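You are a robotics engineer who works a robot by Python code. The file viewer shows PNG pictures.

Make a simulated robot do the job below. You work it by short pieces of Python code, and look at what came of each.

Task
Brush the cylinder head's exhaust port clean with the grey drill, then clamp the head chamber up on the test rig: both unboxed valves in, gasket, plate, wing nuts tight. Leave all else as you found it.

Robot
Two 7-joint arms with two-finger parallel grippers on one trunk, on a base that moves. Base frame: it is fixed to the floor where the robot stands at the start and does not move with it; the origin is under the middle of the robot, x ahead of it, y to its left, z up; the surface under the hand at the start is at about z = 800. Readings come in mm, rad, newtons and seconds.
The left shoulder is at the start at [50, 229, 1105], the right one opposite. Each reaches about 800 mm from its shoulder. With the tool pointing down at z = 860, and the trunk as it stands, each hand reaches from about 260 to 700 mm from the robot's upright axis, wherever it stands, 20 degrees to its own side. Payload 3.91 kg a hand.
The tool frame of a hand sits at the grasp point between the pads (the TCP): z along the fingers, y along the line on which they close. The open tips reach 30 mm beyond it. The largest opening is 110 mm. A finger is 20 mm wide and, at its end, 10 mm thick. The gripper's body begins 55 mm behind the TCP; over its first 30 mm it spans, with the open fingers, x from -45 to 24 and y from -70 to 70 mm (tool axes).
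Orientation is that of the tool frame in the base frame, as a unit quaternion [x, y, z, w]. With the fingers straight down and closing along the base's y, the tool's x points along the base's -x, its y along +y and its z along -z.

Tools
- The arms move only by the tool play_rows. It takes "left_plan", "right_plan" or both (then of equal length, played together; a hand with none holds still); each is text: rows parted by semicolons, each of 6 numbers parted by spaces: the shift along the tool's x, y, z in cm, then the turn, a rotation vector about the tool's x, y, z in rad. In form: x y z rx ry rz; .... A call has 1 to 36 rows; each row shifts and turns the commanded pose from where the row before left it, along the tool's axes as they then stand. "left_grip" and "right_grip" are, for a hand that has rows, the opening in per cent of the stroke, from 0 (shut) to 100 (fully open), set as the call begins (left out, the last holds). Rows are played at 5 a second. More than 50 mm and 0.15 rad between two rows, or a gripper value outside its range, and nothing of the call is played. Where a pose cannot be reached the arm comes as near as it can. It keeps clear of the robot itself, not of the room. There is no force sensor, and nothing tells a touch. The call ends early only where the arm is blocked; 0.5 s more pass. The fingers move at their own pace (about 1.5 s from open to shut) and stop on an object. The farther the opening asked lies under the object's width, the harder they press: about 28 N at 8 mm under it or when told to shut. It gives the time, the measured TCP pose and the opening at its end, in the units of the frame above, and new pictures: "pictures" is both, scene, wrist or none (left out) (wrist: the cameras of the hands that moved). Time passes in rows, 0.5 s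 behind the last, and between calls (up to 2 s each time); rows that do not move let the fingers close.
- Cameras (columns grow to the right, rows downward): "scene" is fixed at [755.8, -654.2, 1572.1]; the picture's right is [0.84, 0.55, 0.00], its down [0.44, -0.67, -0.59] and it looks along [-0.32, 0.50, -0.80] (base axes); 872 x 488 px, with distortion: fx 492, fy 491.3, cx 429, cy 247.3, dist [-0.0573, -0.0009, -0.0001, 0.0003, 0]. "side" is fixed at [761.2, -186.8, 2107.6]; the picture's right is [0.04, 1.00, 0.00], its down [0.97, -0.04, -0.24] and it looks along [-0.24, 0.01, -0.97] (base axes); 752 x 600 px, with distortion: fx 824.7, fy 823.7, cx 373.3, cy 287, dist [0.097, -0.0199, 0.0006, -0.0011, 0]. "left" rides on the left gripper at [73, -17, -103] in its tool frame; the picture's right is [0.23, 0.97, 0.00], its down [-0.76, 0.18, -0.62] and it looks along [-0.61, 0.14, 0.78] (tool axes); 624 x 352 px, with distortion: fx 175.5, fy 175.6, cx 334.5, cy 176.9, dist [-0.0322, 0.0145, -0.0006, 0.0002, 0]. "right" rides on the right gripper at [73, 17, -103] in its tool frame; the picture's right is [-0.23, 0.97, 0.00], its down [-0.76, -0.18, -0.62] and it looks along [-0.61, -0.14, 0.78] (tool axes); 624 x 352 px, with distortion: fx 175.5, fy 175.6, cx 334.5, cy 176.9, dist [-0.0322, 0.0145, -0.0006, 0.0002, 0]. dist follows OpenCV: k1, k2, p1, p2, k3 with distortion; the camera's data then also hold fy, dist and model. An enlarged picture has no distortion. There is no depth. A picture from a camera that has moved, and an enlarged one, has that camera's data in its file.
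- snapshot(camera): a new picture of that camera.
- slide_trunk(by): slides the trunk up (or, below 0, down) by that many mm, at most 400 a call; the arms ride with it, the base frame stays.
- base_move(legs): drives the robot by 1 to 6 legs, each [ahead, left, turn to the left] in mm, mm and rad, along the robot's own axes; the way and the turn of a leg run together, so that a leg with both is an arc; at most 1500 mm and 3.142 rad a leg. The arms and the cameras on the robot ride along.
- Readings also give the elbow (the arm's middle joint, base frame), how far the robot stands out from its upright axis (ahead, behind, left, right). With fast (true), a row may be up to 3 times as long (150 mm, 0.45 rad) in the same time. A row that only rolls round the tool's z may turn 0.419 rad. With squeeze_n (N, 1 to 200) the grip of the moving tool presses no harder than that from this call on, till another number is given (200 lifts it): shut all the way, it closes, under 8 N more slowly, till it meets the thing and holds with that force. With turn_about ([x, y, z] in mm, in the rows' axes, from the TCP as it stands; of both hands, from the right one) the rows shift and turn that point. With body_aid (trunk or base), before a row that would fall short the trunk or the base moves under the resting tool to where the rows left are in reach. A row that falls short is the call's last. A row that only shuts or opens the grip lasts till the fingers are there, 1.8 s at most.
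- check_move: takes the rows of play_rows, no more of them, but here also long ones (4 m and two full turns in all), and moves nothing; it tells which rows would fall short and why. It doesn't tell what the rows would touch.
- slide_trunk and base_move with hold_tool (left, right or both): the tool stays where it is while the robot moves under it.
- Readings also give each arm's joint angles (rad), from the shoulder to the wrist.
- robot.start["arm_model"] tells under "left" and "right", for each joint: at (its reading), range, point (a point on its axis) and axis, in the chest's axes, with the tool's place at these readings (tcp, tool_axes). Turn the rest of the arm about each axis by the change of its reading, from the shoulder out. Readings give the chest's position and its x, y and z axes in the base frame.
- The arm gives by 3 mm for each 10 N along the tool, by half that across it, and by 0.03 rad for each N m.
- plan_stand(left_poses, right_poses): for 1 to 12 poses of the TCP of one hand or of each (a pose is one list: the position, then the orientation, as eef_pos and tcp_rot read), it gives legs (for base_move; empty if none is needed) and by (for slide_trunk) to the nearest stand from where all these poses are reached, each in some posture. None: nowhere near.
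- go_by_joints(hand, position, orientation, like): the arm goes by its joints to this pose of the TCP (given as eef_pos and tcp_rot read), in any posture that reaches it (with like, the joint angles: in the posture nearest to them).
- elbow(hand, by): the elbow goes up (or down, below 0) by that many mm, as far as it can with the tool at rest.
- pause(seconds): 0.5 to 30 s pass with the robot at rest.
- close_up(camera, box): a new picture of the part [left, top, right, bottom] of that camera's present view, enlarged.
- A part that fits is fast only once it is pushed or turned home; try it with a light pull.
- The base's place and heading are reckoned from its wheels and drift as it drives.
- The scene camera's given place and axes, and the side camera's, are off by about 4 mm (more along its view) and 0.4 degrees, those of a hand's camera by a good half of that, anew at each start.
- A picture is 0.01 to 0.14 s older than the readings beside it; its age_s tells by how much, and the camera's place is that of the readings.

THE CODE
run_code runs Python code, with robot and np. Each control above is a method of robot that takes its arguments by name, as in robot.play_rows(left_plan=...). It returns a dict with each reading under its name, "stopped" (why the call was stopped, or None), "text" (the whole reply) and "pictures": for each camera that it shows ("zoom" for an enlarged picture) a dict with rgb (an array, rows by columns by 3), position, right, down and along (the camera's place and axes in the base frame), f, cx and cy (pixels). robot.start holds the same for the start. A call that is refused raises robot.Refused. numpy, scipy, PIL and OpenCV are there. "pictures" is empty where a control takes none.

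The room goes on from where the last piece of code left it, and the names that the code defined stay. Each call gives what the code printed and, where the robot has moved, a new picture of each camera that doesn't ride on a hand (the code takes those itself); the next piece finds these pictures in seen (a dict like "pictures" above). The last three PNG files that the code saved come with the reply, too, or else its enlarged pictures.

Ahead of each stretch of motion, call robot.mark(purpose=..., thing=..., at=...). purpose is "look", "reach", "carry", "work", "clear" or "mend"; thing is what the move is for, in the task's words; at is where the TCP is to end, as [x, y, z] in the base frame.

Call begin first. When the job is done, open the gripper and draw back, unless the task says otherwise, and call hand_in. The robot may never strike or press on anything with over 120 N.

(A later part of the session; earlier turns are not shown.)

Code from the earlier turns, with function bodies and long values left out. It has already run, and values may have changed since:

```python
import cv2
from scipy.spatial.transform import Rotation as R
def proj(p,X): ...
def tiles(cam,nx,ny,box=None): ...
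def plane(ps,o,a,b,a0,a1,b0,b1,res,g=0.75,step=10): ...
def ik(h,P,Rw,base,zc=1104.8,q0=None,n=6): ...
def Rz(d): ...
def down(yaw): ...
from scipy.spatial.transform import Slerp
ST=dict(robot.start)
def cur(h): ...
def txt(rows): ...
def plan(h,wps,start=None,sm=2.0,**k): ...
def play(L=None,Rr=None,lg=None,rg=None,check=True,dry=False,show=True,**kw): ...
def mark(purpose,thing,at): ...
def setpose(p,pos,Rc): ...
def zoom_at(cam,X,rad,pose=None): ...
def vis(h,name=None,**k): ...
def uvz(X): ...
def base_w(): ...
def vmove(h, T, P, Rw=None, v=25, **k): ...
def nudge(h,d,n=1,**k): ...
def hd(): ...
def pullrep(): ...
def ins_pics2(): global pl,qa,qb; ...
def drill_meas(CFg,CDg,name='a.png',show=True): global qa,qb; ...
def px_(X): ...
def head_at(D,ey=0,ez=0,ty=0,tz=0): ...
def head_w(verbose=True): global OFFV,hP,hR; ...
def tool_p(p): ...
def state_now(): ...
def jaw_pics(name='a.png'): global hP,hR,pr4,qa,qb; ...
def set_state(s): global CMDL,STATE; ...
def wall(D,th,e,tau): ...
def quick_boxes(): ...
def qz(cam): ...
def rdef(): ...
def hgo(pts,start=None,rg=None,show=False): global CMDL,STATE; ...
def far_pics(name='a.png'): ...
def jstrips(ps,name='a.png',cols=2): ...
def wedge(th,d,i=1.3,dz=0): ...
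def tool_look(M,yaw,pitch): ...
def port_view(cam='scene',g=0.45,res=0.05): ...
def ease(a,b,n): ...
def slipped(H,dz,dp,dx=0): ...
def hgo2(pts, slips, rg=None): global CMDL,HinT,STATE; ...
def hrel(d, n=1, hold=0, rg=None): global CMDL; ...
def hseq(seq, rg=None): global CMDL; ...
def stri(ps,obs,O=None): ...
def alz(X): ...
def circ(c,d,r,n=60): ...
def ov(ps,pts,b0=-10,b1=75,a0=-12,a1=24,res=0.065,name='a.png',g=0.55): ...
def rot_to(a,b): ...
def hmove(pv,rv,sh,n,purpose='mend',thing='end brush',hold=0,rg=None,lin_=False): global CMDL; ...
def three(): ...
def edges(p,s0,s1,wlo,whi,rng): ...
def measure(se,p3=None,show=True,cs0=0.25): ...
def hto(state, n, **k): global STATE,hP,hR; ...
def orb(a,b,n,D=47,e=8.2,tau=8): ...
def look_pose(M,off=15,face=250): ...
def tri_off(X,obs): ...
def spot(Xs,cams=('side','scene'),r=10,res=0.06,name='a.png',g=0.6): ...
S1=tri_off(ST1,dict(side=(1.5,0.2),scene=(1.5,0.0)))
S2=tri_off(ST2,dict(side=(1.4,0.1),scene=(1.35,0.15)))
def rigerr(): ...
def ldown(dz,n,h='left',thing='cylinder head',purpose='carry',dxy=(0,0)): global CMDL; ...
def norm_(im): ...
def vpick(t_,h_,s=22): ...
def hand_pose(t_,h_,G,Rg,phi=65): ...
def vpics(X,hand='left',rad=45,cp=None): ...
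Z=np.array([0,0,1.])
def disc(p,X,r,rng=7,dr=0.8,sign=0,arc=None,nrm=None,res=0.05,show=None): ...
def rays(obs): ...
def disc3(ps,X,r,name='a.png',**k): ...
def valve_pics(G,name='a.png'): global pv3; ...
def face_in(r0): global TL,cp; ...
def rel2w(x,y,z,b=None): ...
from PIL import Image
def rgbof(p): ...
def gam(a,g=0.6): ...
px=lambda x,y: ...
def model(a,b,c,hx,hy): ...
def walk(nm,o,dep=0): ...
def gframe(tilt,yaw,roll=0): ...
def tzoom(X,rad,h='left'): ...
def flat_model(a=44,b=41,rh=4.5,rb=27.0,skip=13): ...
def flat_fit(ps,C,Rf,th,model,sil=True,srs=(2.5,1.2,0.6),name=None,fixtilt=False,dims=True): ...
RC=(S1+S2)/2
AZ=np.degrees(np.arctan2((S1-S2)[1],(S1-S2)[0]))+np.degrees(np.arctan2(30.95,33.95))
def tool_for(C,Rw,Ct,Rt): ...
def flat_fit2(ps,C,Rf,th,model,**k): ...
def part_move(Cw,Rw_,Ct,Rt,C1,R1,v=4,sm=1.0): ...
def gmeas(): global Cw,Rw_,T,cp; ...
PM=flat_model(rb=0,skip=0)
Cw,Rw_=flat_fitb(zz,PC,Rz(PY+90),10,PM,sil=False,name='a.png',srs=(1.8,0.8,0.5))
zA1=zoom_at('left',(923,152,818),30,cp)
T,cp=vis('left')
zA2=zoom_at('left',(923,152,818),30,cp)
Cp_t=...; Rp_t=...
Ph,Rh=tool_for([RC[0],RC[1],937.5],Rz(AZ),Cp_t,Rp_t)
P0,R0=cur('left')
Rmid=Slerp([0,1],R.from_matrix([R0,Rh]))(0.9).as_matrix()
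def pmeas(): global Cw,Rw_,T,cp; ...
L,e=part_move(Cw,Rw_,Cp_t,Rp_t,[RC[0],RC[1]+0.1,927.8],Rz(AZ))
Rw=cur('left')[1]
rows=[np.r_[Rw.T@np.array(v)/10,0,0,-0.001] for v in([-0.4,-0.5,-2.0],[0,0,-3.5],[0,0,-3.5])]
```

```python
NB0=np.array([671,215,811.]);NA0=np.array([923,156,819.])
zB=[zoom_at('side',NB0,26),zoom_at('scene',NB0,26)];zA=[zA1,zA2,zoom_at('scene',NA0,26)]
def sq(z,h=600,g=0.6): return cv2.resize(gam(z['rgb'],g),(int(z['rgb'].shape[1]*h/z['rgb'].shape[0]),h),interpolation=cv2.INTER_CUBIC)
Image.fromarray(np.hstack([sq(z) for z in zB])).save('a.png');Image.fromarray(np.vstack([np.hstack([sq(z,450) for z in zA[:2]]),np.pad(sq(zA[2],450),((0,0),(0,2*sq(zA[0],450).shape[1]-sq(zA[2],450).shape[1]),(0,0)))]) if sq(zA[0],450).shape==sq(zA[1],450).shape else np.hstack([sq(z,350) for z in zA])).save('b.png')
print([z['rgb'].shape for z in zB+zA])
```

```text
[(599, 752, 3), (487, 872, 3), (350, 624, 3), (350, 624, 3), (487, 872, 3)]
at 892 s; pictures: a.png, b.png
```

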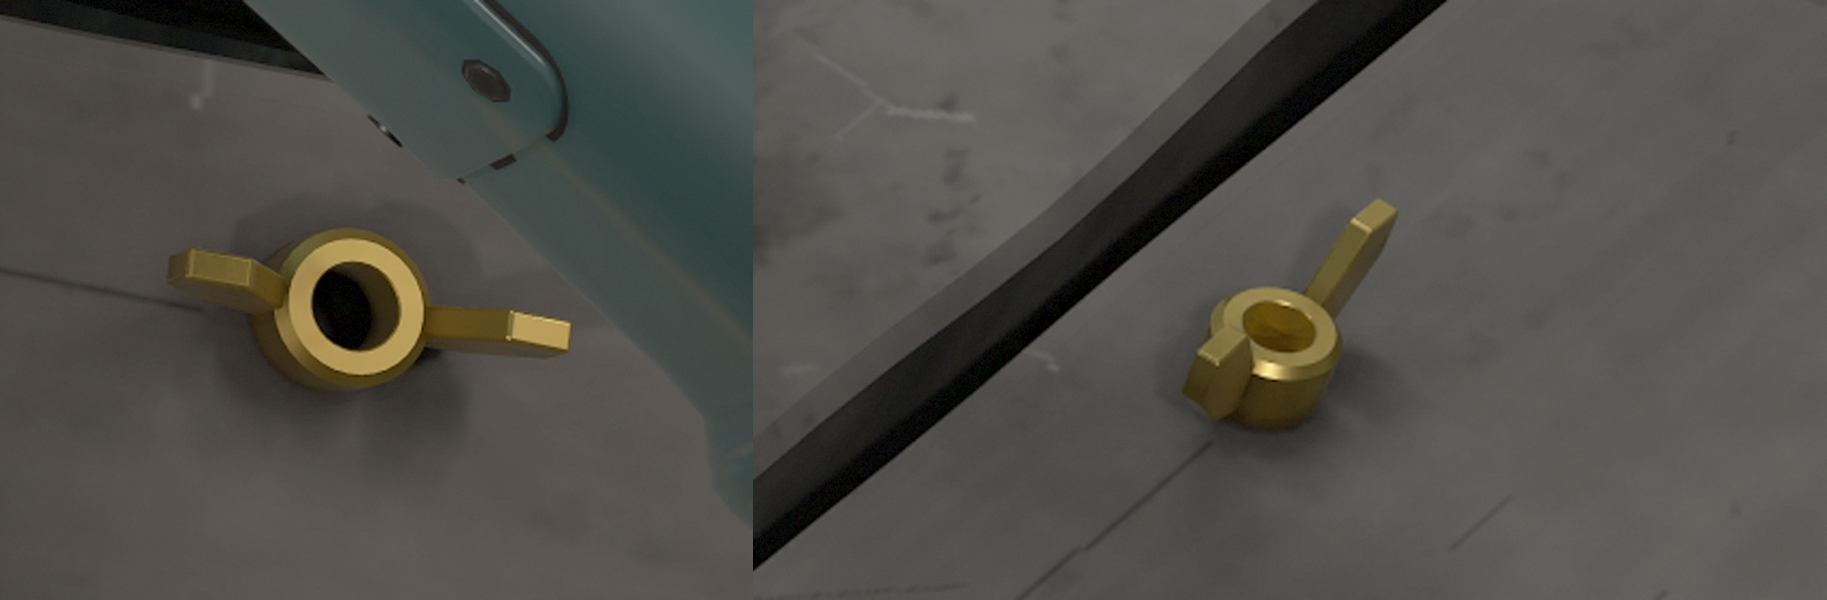

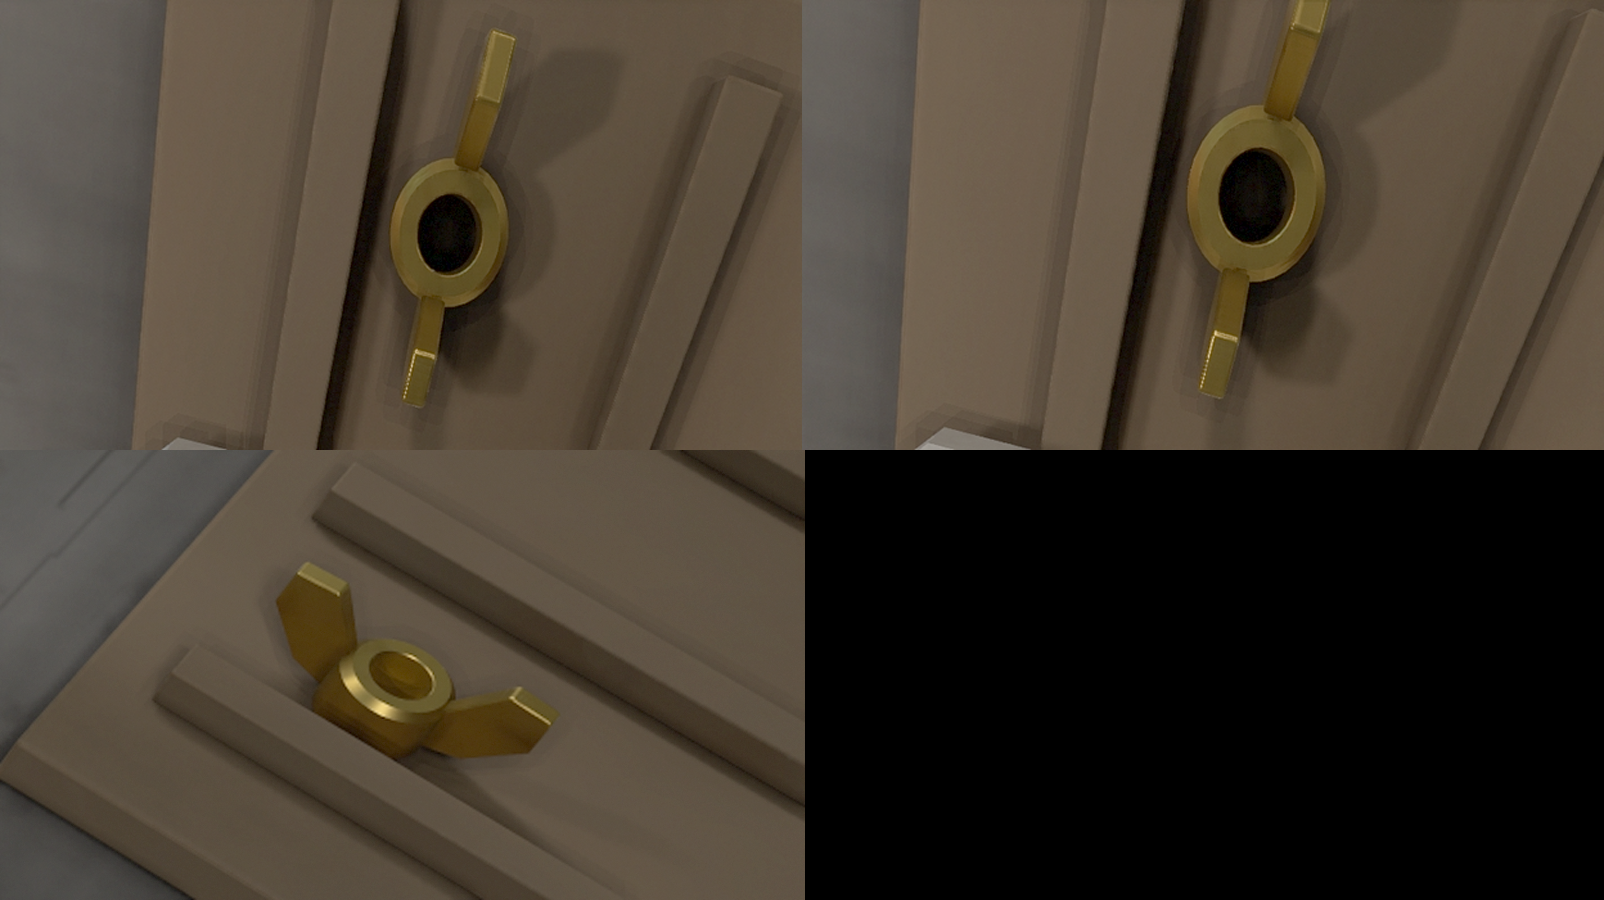

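```python
NB=disc3(zB,NB0,4.2,name=None,rng=4,dr=0.5);NA=disc3(zA,[921,156,819],4.2,name=None,rng=4,dr=0.5)
im=[plane([z],NA,Rz(-12.9)[:,0],Rz(-12.9)[:,1],-25,25,-28,28,0.08,g=0.6,step=5) for z in zA[:1]]+[plane([zB[0]],NB,Rz(-10)[:,0],Rz(-10)[:,1],-25,25,-28,28,0.08,g=0.6,step=5)]
Image.fromarray(np.hstack(im)).save('a.png')
im=plane([zA[2]],NA-Rz(-12.9)[:,1]*1.6,-Z,Rz(-12.9)[:,0],-15,16,-25,25,0.05,g=0.6,step=5);Image.fromarray(im).save('b.png')
```

```text
disc [671.88 213.45 808.39] resid [0.0, 0.0] radii [np.float64(4.61), np.float64(4.39)]
disc [923.83 158.4  817.26] resid [0.13, 0.15, 0.04] radii [np.float64(4.4), np.float64(4.41), np.float64(4.41)]
at 892 s; pictures: a.png, b.png
```

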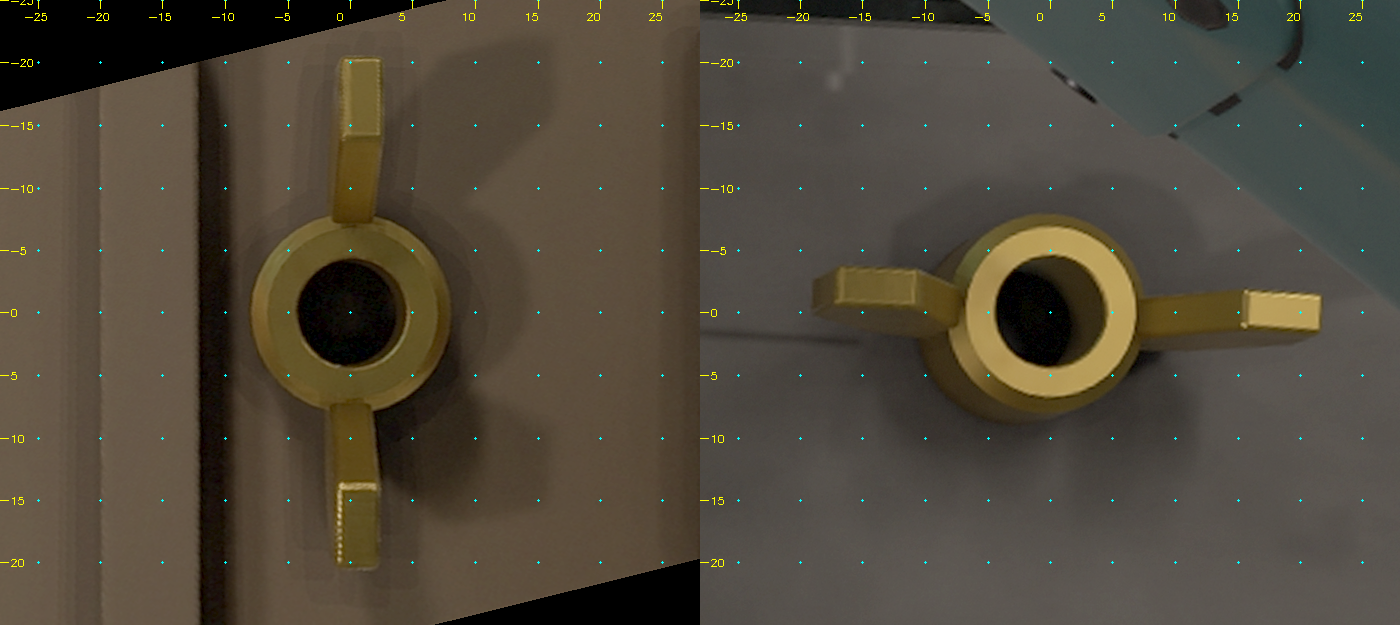

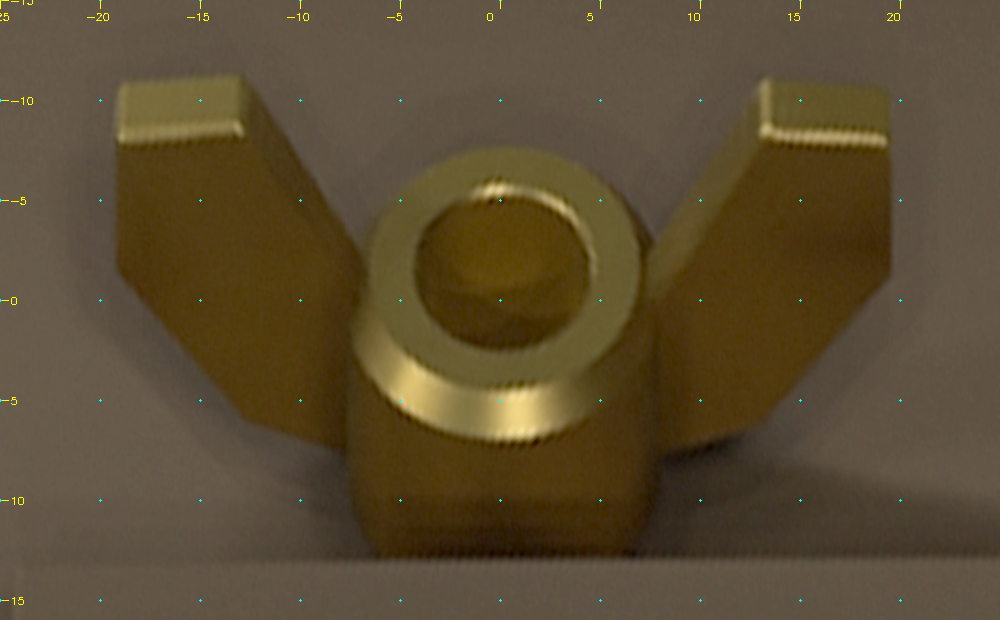

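```python
NB[2]=809.0
PB=NB+[0,0,28.0];YB=-13.2
P0,R0=cur('left')
Rmid=Slerp([0,1],R.from_matrix([R0,down(YB)]))(0.03).as_matrix()
Rm2=Slerp([0,1],R.from_matrix([R0,down(YB)]))(0.75).as_matrix()
L=plan('left',[(P0+[0,0,55],None,24),(P0+[10,15,68],Rmid,30),(PB+[-15,-22,125],Rm2,35),(PB+[0,0,50],down(YB),25),(PB+[0,0,24],down(YB),14)],w=0.14,delay=1.5)
print(len(L),robot.check_move(left_plan=txt(L))['text'])
q,e,el=ik('left',PB,down(YB),base_w(),1105,np.array(ST['left_joint angles']));print(q,e,uvz(el))
mark('clear','plate',P0+[0,0,55])
r=play(L[:5],lg=98,check=False,show=False);print(cur('left')[0])
mark('reach','wing nut',PB)
r=play(L[5:],lg=49)
T,cp=vis('left');print(T[0]-PB)
zB2=[zoom_at('left',NB,28,cp),zB[0],zB[1]]
NBm=disc3(zB2,NB,4.4,name=None,rng=3,dr=0.4)
Image.fromarray(plane(zB2[:1],NBm+[0,0,8.3],down(YB)[:,0],down(YB)[:,1],-25,25,-32,32,0.08,g=0.6,step=5)).save('a.png')
Image.fromarray(np.hstack([sq(zoom_at(c,RC-[0,0,10],60),550,0.8) for c in('scene','side')])).save('b.png')
```

```text
22 every row is in reach
[ 0.36  1.81 -0.81  2.38  1.4  -1.11  1.55] 0.0026655120461352363 [ 167.84  663.73 1164.29]
[558.83  41.14 979.6 ]
t 897.9 stopped: None
  left [670.89 213.64 860.3 ] yaw -13.2 z [  -0.26   -0.58 -100.  ] w 48.3 q [ 1.5   1.77 -1.72  2.41  1.41 -1.4   1.48]
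  right [ 218.84 -227.75 1058.9 ] yaw -60.6 z [  -0.35    0.2  -100.  ] w 18.4 q [ 1.86  0.93 -1.45  1.84  1.84 -1.85  0.96]
left inliers 59 of 63 med 0.12 dpos [ 0.82 -1.63  2.13] drot mrad [1.49 0.38 4.03]
 tool by vision [670.74 212.52 860.79] reading [670.89 213.64 860.3 ] z [  -0.05   -0.6  -100.  ]
[-1.14 -0.93 23.79]
disc [671.79 213.24 808.65] resid [0.08, 0.16, 0.12] radii [np.float64(4.39), np.float64(4.53), np.float64(4.39)]
at 898 s; pictures: scene, side, a.png, b.png
```

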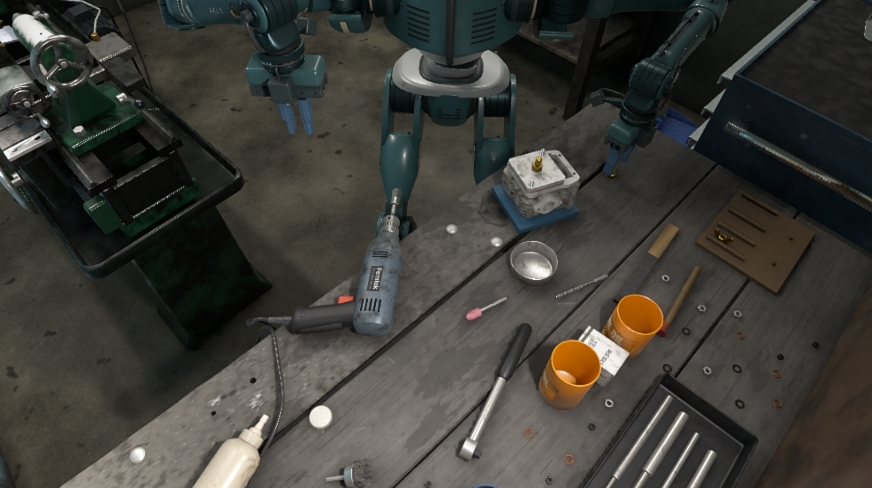

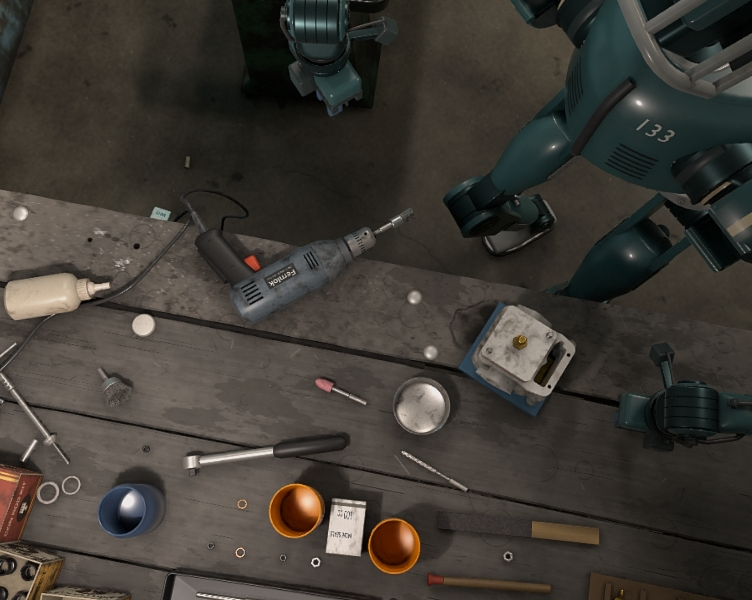

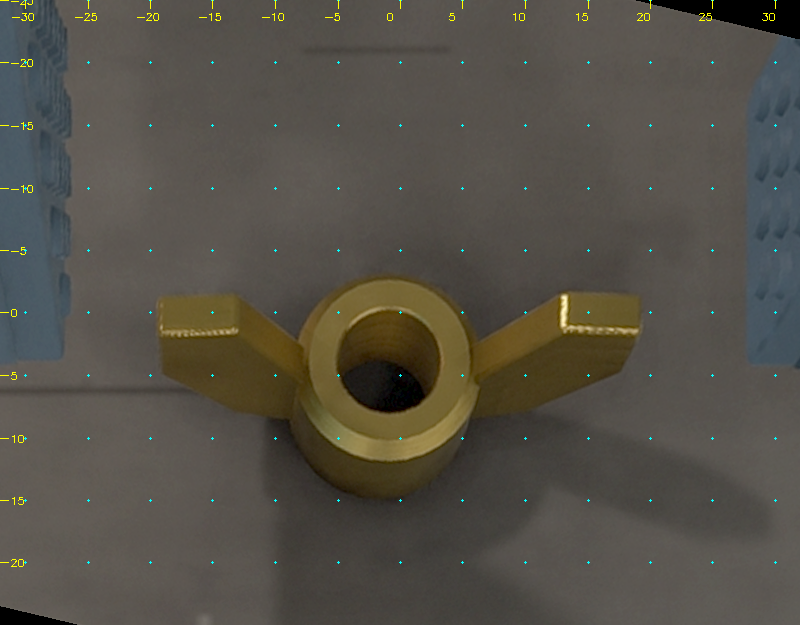

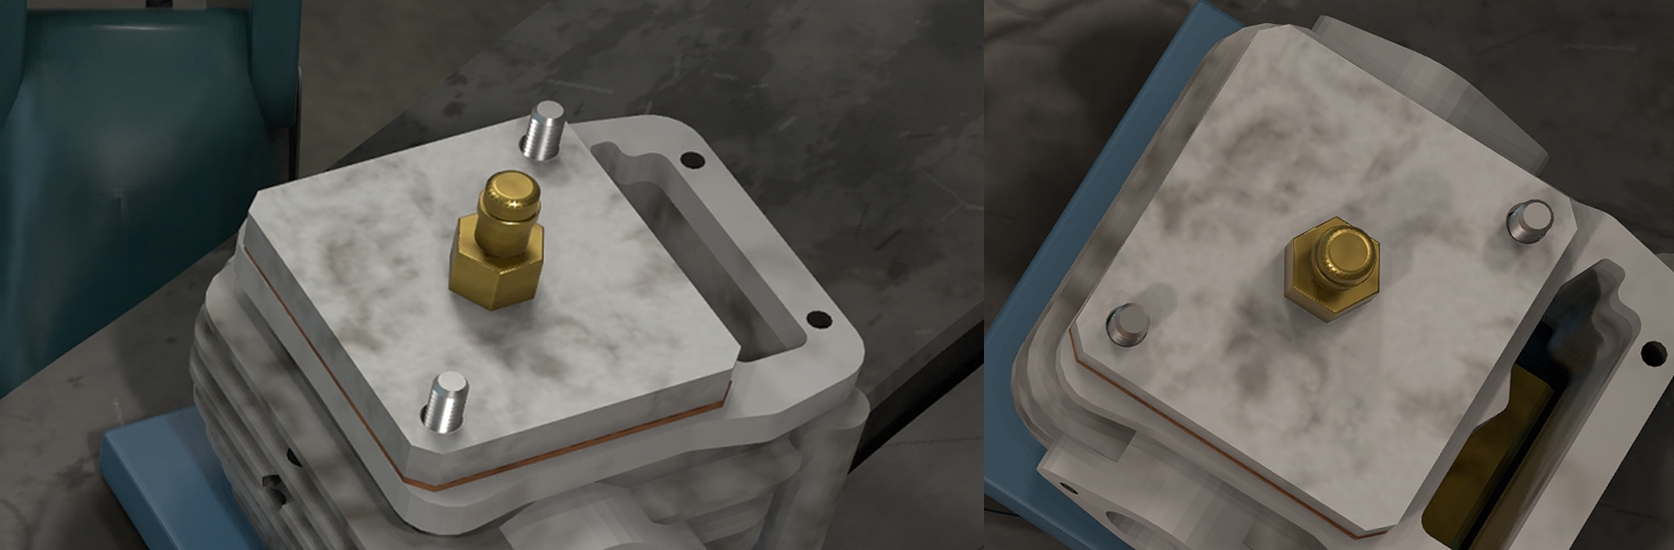

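```python
for nm,Sx in(('S1',S1),('S2',S2)): x=disc3([zoom_at('side',Sx,10),zoom_at('scene',Sx,10)],Sx,2.95,name=None,rng=1,dr=0.3);print(nm,x-Sx)
FT=disc3([zoom_at('side',RC+[0,0,22],14),zoom_at('scene',RC+[0,0,22],14)],[554.5,32.7,935],4.3,name='b.png',rng=3,dr=0.5)
PB=np.array([671.85,213.3,837.0])
r=play(vmove('left',T,PB,down(YB-0.3),v=11),show=False)
T,cp=vis('left');e=T[1].T@(NB-T[0]);print(e)
if abs(e[0])<2.5 and abs(e[1])<2 and 26<e[2]<30.5:
    r=play([np.zeros(6)],lg=0,check=False,show=False,squeeze_n=200);print(r['left_gripper_width'])
z=tzoom([0,0,26],30);Image.fromarray(np.hstack([sq(z,500),sq(zoom_at('scene',NB,25),500)])).save('a.png')
```

```text
disc [564.53 -11.97 915.31] resid [0.07, 0.07] radii [np.float64(2.96), np.float64(2.92)]
S1 [ 0.09  0.03 -0.  ]
disc [545.19  77.96 915.31] resid [0.1, 0.1] radii [np.float64(3.04), np.float64(3.06)]
S2 [0.02 0.08 0.04]
disc [554.    32.99 931.93] resid [0.16, 0.16] radii [np.float64(4.64), np.float64(4.48)]
left inliers 31 of 35 med 0.08 dpos [-0.8  -0.64  0.29] drot mrad [-0.09 -0.91  4.67]
 tool by vision [672.39 214.64 837.48] reading [673.15 214.82 837.8 ] z [   0.12    0.49 -100.  ]
[ 0.23 -1.42 28.48]
38.0
at 900 s; pictures: scene, side, b.png, a.png
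```

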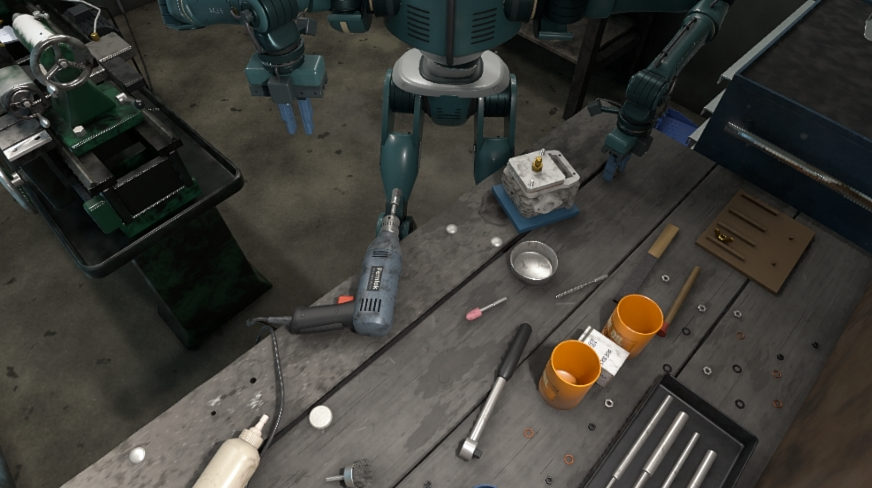

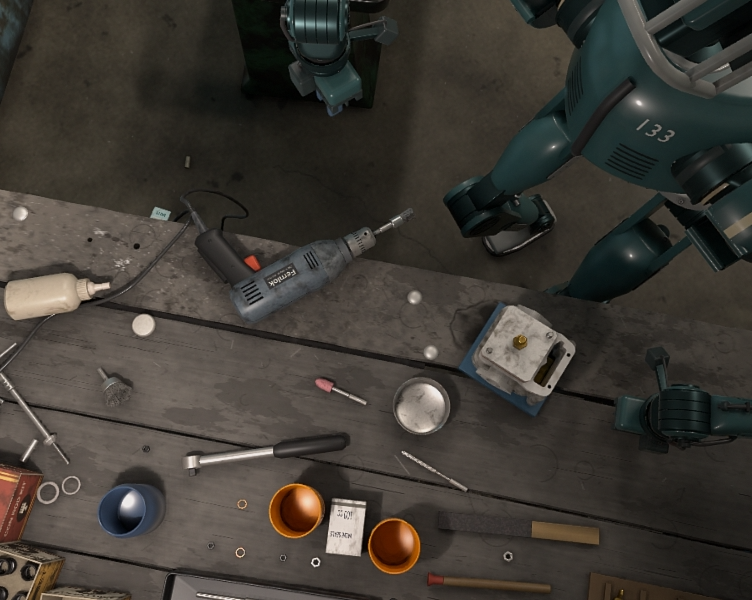

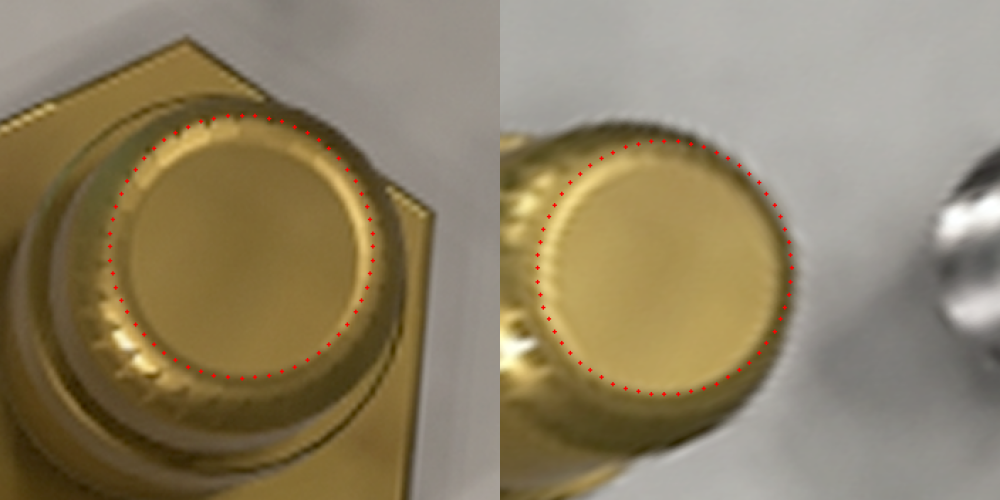

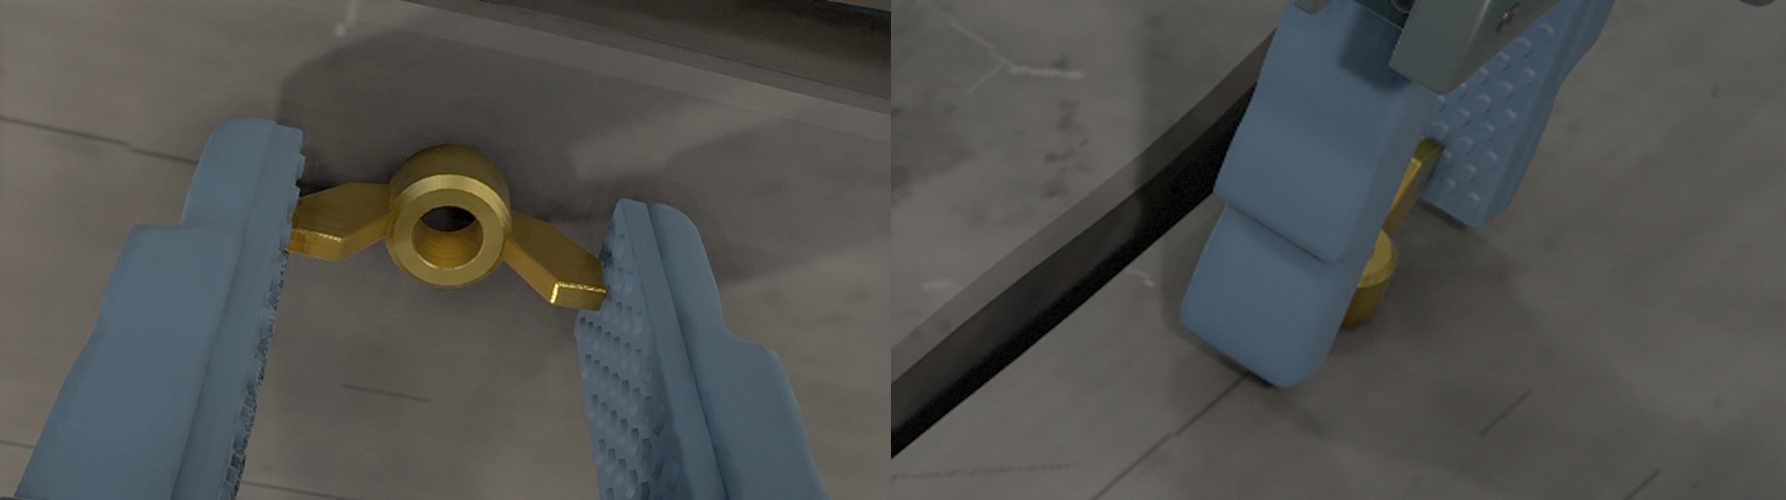

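```python
S1=np.array([564.49,-11.98,915.3]);S2=np.array([545.18,77.92,915.3])
def nut_in_tool(zg=28.5,name=None):
    z=tzoom([0,0,zg-2],26);sh=[]
    c,rr=disc(z,[0,0,zg],4.4,rng=3,dr=0.3,show=sh);c2,r2=disc(z,c,6.8,rng=0.5,dr=0.3,show=sh)
    ws=[]
    if name: Image.fromarray(np.hstack([plane([z],c-[0,0,8.3],[1,0,0],[0,1,0],-15,15,-25,25,0.06,g=0.6,step=5)]+[cv2.resize(s,(500,500)) for s in sh[:1]])).save(name)
    print('nut in tool',c.round(2),round(rr,2),c2.round(2),round(r2,2));return c
Cn_t=nut_in_tool(name='a.png')
qL=np.array(ST['left_joint angles'])
for yw in(20,30,40,50):
    q,e,el=ik('left',S2+[0,0,40],down(yw),base_w(),1105,np.r_[1.72,1.1,-1.61,2.3,1.69,-1.5,2.6]);print(yw,q,round(e,2),uvz(el).round())
for yw in(20,35,45):
    Ph=S2+[0,0,49]-down(yw)@np.r_[Cn_t[:2],0];P0,R0=cur('left')
    L=plan('left',[(P0+[0,0,30],None,16),(P0+[-12,-12,105],down(YB+0.3*(yw-YB)),30),(Ph+[32,34,28],down(yw-5),30),(Ph+[0,0,13],down(yw),20),(Ph,down(yw),10)])
    print(yw,len(L),robot.check_move(left_plan=txt(L))['text'],'|',robot.check_move(left_plan=txt(L+[np.r_[0,0,0,0,0,0.41]]*14))['text'][:200])
```

```text
nut in tool [ 0.39  0.06 28.5 ] 4.38 [ 0.24  0.1  28.5 ] 6.78
20 [ 1.91  1.01 -1.77  2.36  1.76 -1.51  2.74] 0.0 [ 250.  496. 1161.]
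30 [ 1.93  1.01 -1.8   2.36  1.76 -1.49  2.91] 0.0 [ 249.  497. 1165.]
40 [ 2.39  0.86 -2.32  2.36  1.9  -1.18  3.  ] 0.01 [ 218.  491. 1252.]
50 [ 2.6   0.69 -2.57  2.33  2.08 -0.99  3.  ] 10.99 [ 181.  477. 1308.]
20 15 every row is in reach | every row is in reach
35 15 every row is in reach | every row is in reach
45 15 every row is in reach | every row is in reach
at 900 s; pictures: scene, side, a.png
```

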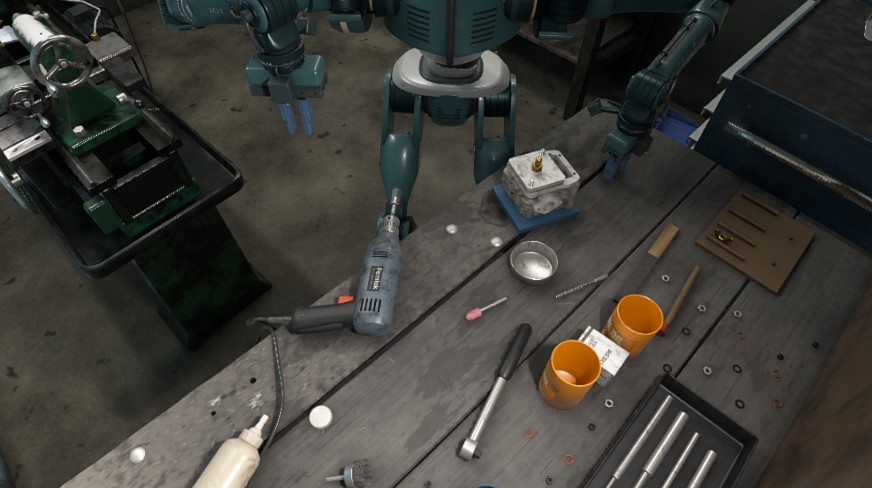

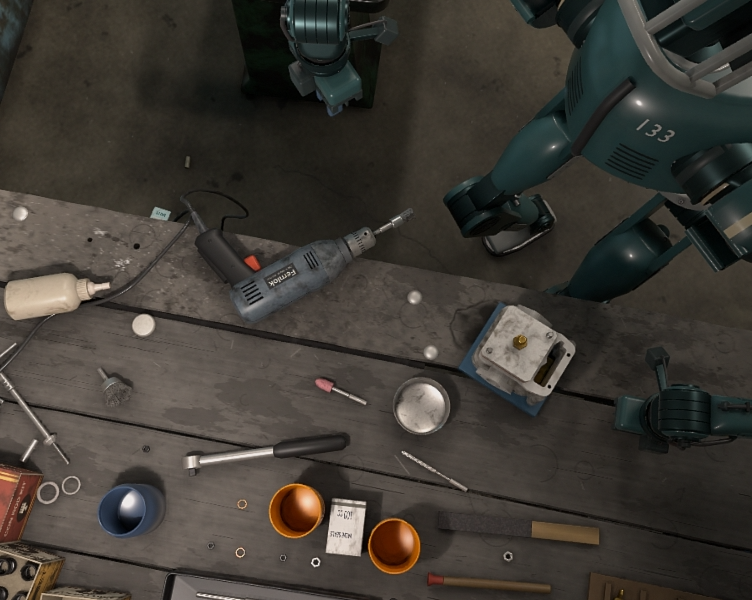

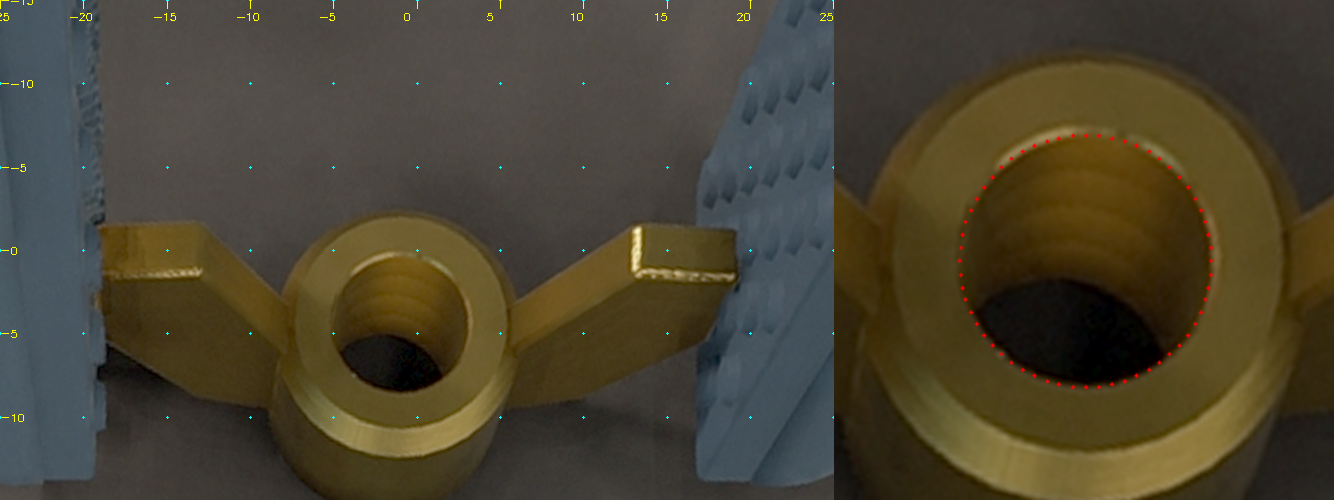

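```python
Cn_t=np.array([0.3,0.08,28.5]);yw=20
Ph=S2+[0,0,48.5]-down(yw)@np.r_[Cn_t[:2],0];P0,R0=cur('left')
L=plan('left',[(P0+[0,0,30],None,16),(P0+[-12,-12,105],down(YB+0.3*(yw-YB)),30),(Ph+[32,34,28],down(yw-5),30),(Ph+[0,0,13],down(yw),20),(Ph,down(yw),10)])
mark('carry','wing nut',S2+[0,0,37])
r=play(L,check=False)
def nmeas(Sx,show=True):
    global T,cp
    T,cp=vis('left');c=nut_in_tool(Cn_t[2]);bot=T[0]+T[1]@(c+[0,0,10]);print('nut bottom - stud',(bot-Sx).round(2),'| turn room',ST.get("left joints allow a turn about the tool's z of"),'q7',ST['left_joint angles'][6])
    if show: Image.fromarray(np.vstack([np.hstack([sq(zoom_at('left',Sx+[0,0,5],24,cp),450,0.7),sq(zoom_at('scene',Sx+[0,0,5],22),450,0.7)])])).save('a.png')
    return bot
bot=nmeas(S2)
```

```text
t 903.4 stopped: None
  left [544.16  76.38 962.4 ] yaw 20.0 z [  -0.79   -0.15 -100.  ] w 38.0 q [ 1.71  1.01 -1.51  2.35  1.76 -1.65  2.76]
  right [ 218.94 -227.75 1059.1 ] yaw -60.6 z [  -0.27   -0.08 -100.  ] w 18.4 q [ 1.86  0.93 -1.45  1.84  1.85 -1.86  0.96]
left inliers 64 of 77 med 0.13 dpos [-0.12 -1.12  1.27] drot mrad [0.02 2.27 3.  ]
 tool by vision [544.21  75.16 963.49] reading [544.16  76.38 962.4 ] z [  -0.53   -0.14 -100.  ]
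nut in tool [ 0.19  0.09 28.5 ] 4.44 [-0.04  0.11 28.5 ] 6.96
nut bottom - stud [-1.38 -2.8   9.69] | turn room [5.76, -0.175] q7 2.758
at 903 s; pictures: scene, side, a.png
```

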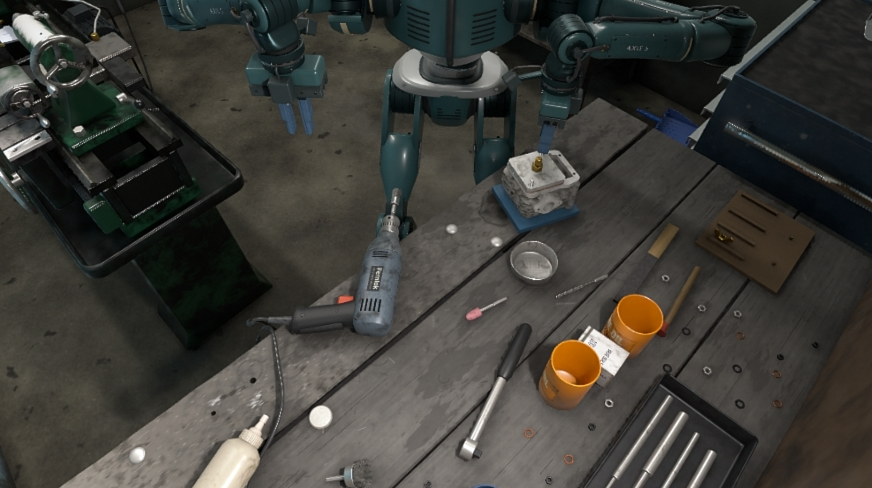

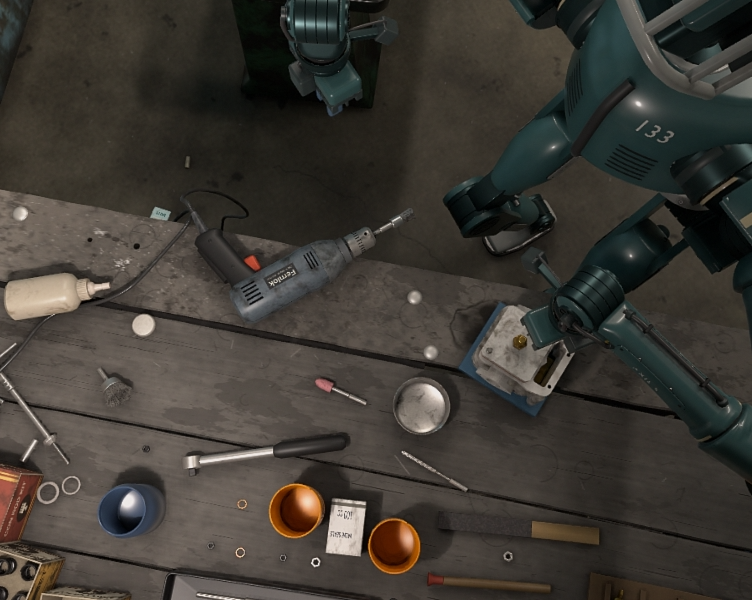

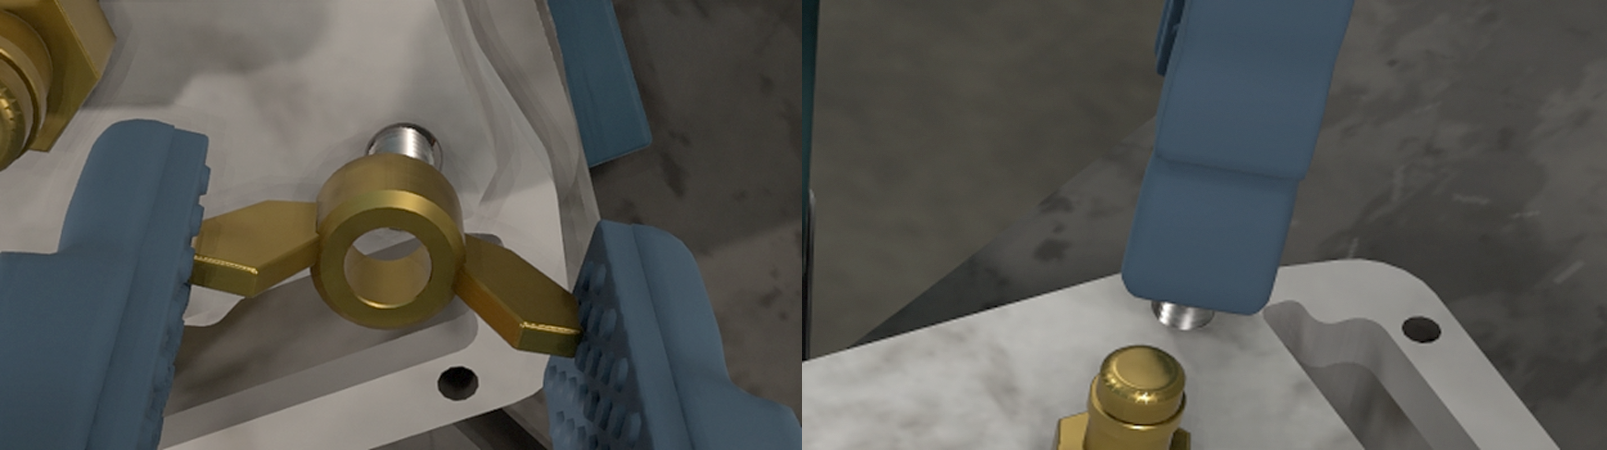

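```python
d=S2+[0,0,2.2]-bot
r=play(vmove('left',T,T[0]+d,down(20),v=3.5,sm=1),check=False,show=False);print(cur('left')[0])
bot=nmeas(S2)
zz=zoom_at('left',S2,40,cp);im=sq(zz,700,0.7);k=700/zz['rgb'].shape[0]
th=np.linspace(0,2*np.pi,24,endpoint=False)
for X,rr in((np.r_[S2[:2],904.5],3.9),(np.r_[S2[:2],909],3.9),(FT,4.6)):
    for q_ in proj(zz,X+rr*np.c_[np.cos(th),np.sin(th),0*th]): cv2.circle(im,tuple(((q_+.5)*k-.5).round().astype(int).tolist()),1,(255,0,0),-1)
Image.fromarray(im).save('b.png')
```

```text
[547.08  78.77 954.9 ]
left inliers 61 of 69 med 0.12 dpos [0.24 0.08 0.6 ] drot mrad [-1.1   0.53  1.81]
 tool by vision [546.73  78.03 956.07] reading [547.08  78.77 954.9 ] z [   0.34    0.38 -100.  ]
nut in tool [ 0.23  0.11 28.5 ] 4.46 [-0.15  0.29 28.5 ] 7.1
nut bottom - stud [1.43 0.28 2.27] | turn room [5.76, -0.175] q7 2.754
at 904 s; pictures: scene, side, a.png, b.png
```

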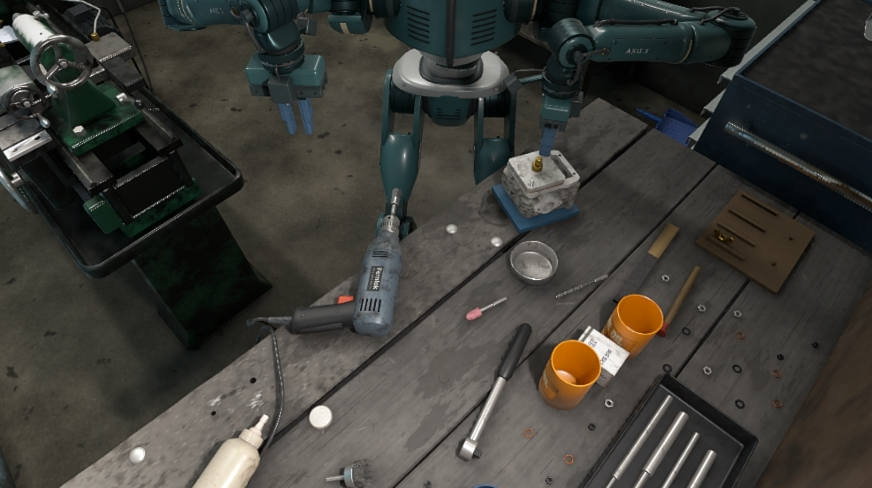

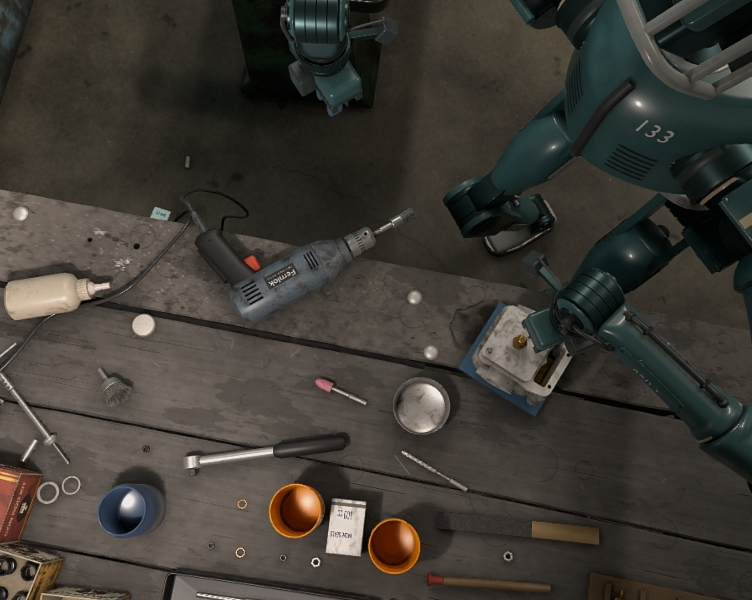

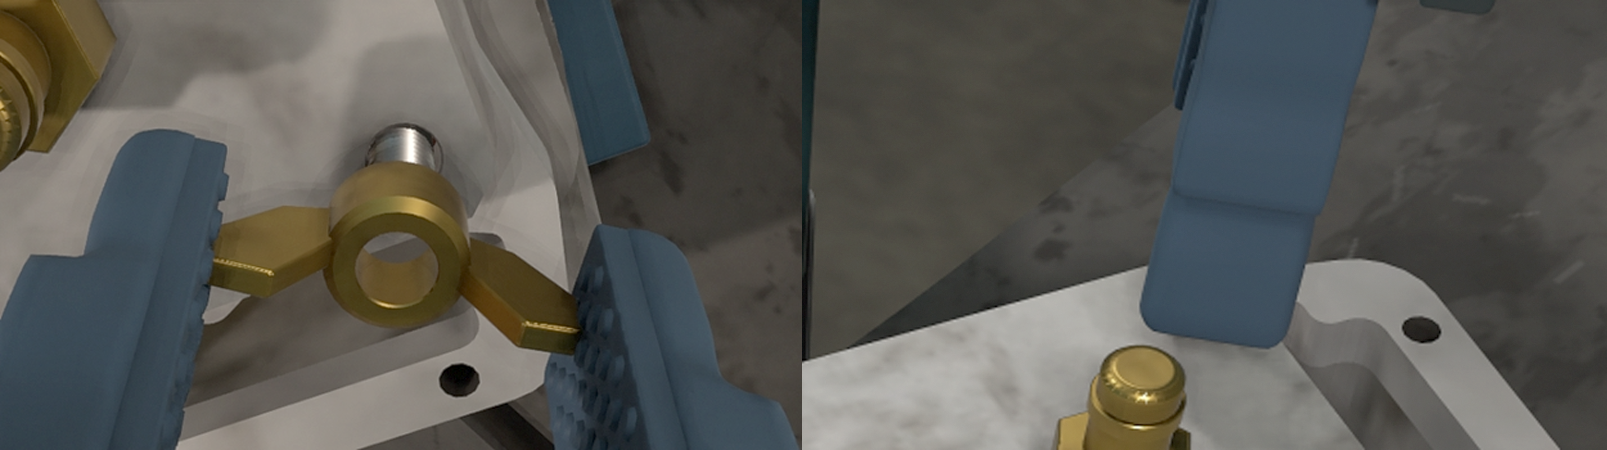

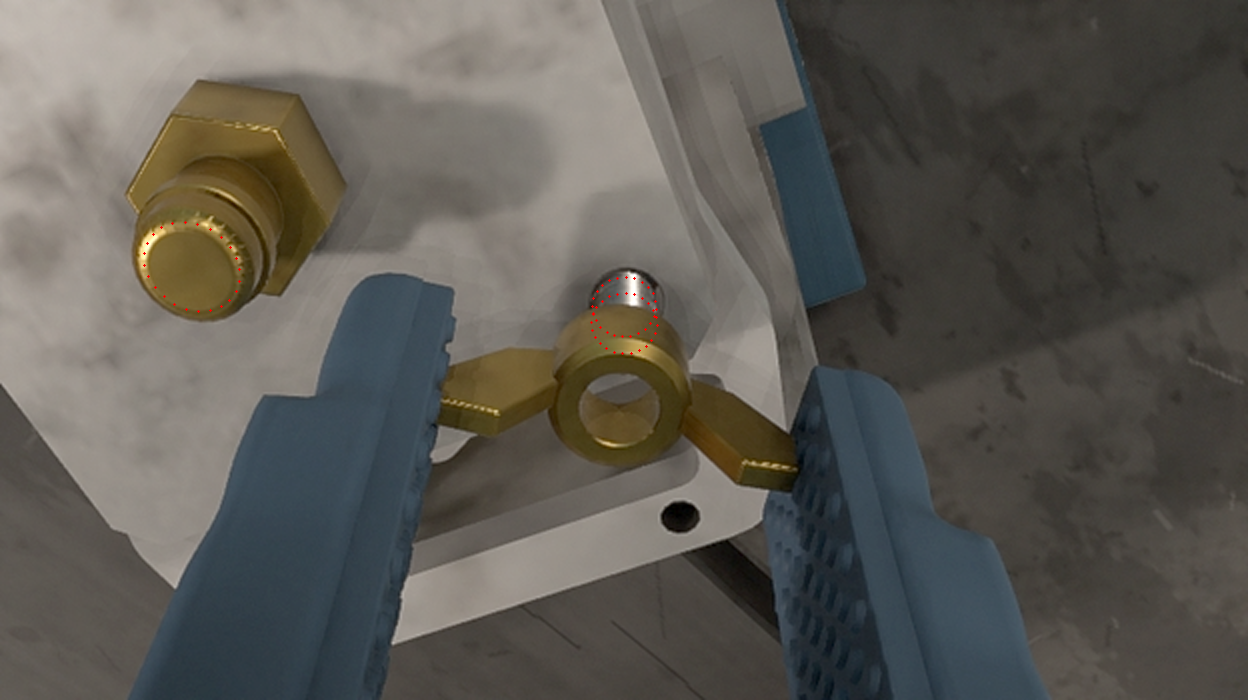

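```python
PM2=flat_model(rb=0,skip=0);keep=PM2[2]<2;PM2=tuple(x[keep] for x in PM2)
zz=[zoom_at('side',RC-[0,0,10],58),zoom_at('scene',RC-[0,0,10],52)]
PLc,PLr=flat_fitb(zz,[554.2,32.9,904.4],Rz(AZ),10,PM2,sil=False,name='a.png',srs=(1.2,0.6,0.4),dims=False,fixtilt=True)
def rigvis(Sx,name=None):
    global T,cp
    T,cp=vis('left')
    ts=[setpose(t,*cp) for t in tiles('left',3,2,(0,0,624,240))]
    C,Rf=flat_fitb(ts,PLc,PLr,10,PM2,sil=False,srs=(1.5,0.7,0.4),dims=False,fixtilt=True)
    Q=PLr@Rf.T;T=(PLc+Q@(T[0]-C),Q@T[1]);cp=(PLc+Q@(cp[0]-C),Q@cp[1]);print('plate shift',(PLc-C).round(2),'tool',T[0].round(2));return T
rigvis(S2);print((T[0]+T[1]@(Cn_t+[0,0,10])-S2).round(2))
zz=zoom_at('left',S2,40,cp);im=sq(zz,700,0.7);k=700/zz['rgb'].shape[0]
for X,rr in((np.r_[S2[:2],904.5],3.9),(np.r_[S2[:2],909],3.9),(FT,4.6)):
    for q_ in proj(zz,X+rr*np.c_[np.cos(th),np.sin(th),0*th]): cv2.circle(im,tuple(((q_+.5)*k-.5).round().astype(int).tolist()),1,(255,0,0),-1)
for q_ in proj(zz,PLc+PM2[0]@PLr.T): cv2.circle(im,tuple(((q_+.5)*k-.5).round().astype(int).tolist()),1,(255,0,0),-1)
Image.fromarray(im).save('b.png')
```

```text
flat [554.34  33.01 903.99] n [ -0.   0. 100.] x az -35.43 dk [-0. -0.  0.  0.] n [71, 79] med 0.072
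left inliers 60 of 66 med 0.11 dpos [0.22 0.11 0.62] drot mrad [-1.19  0.52  1.77]
 tool by vision [546.72  78.05 956.09] reading [547.08  78.77 954.9 ] z [   0.34    0.37 -100.  ]
flat [554.37  32.99 904.18] n [ -0.   0. 100.] x az -35.50 dk [ 0. -0.  0.  0.] n [13, 3, 44, 29, 0, 0] med 0.042
plate shift [-0.02  0.03 -0.19] tool [546.64  78.07 955.9 ]
[1.28 0.26 2.1 ]
at 904 s; pictures: a.png, b.png
```

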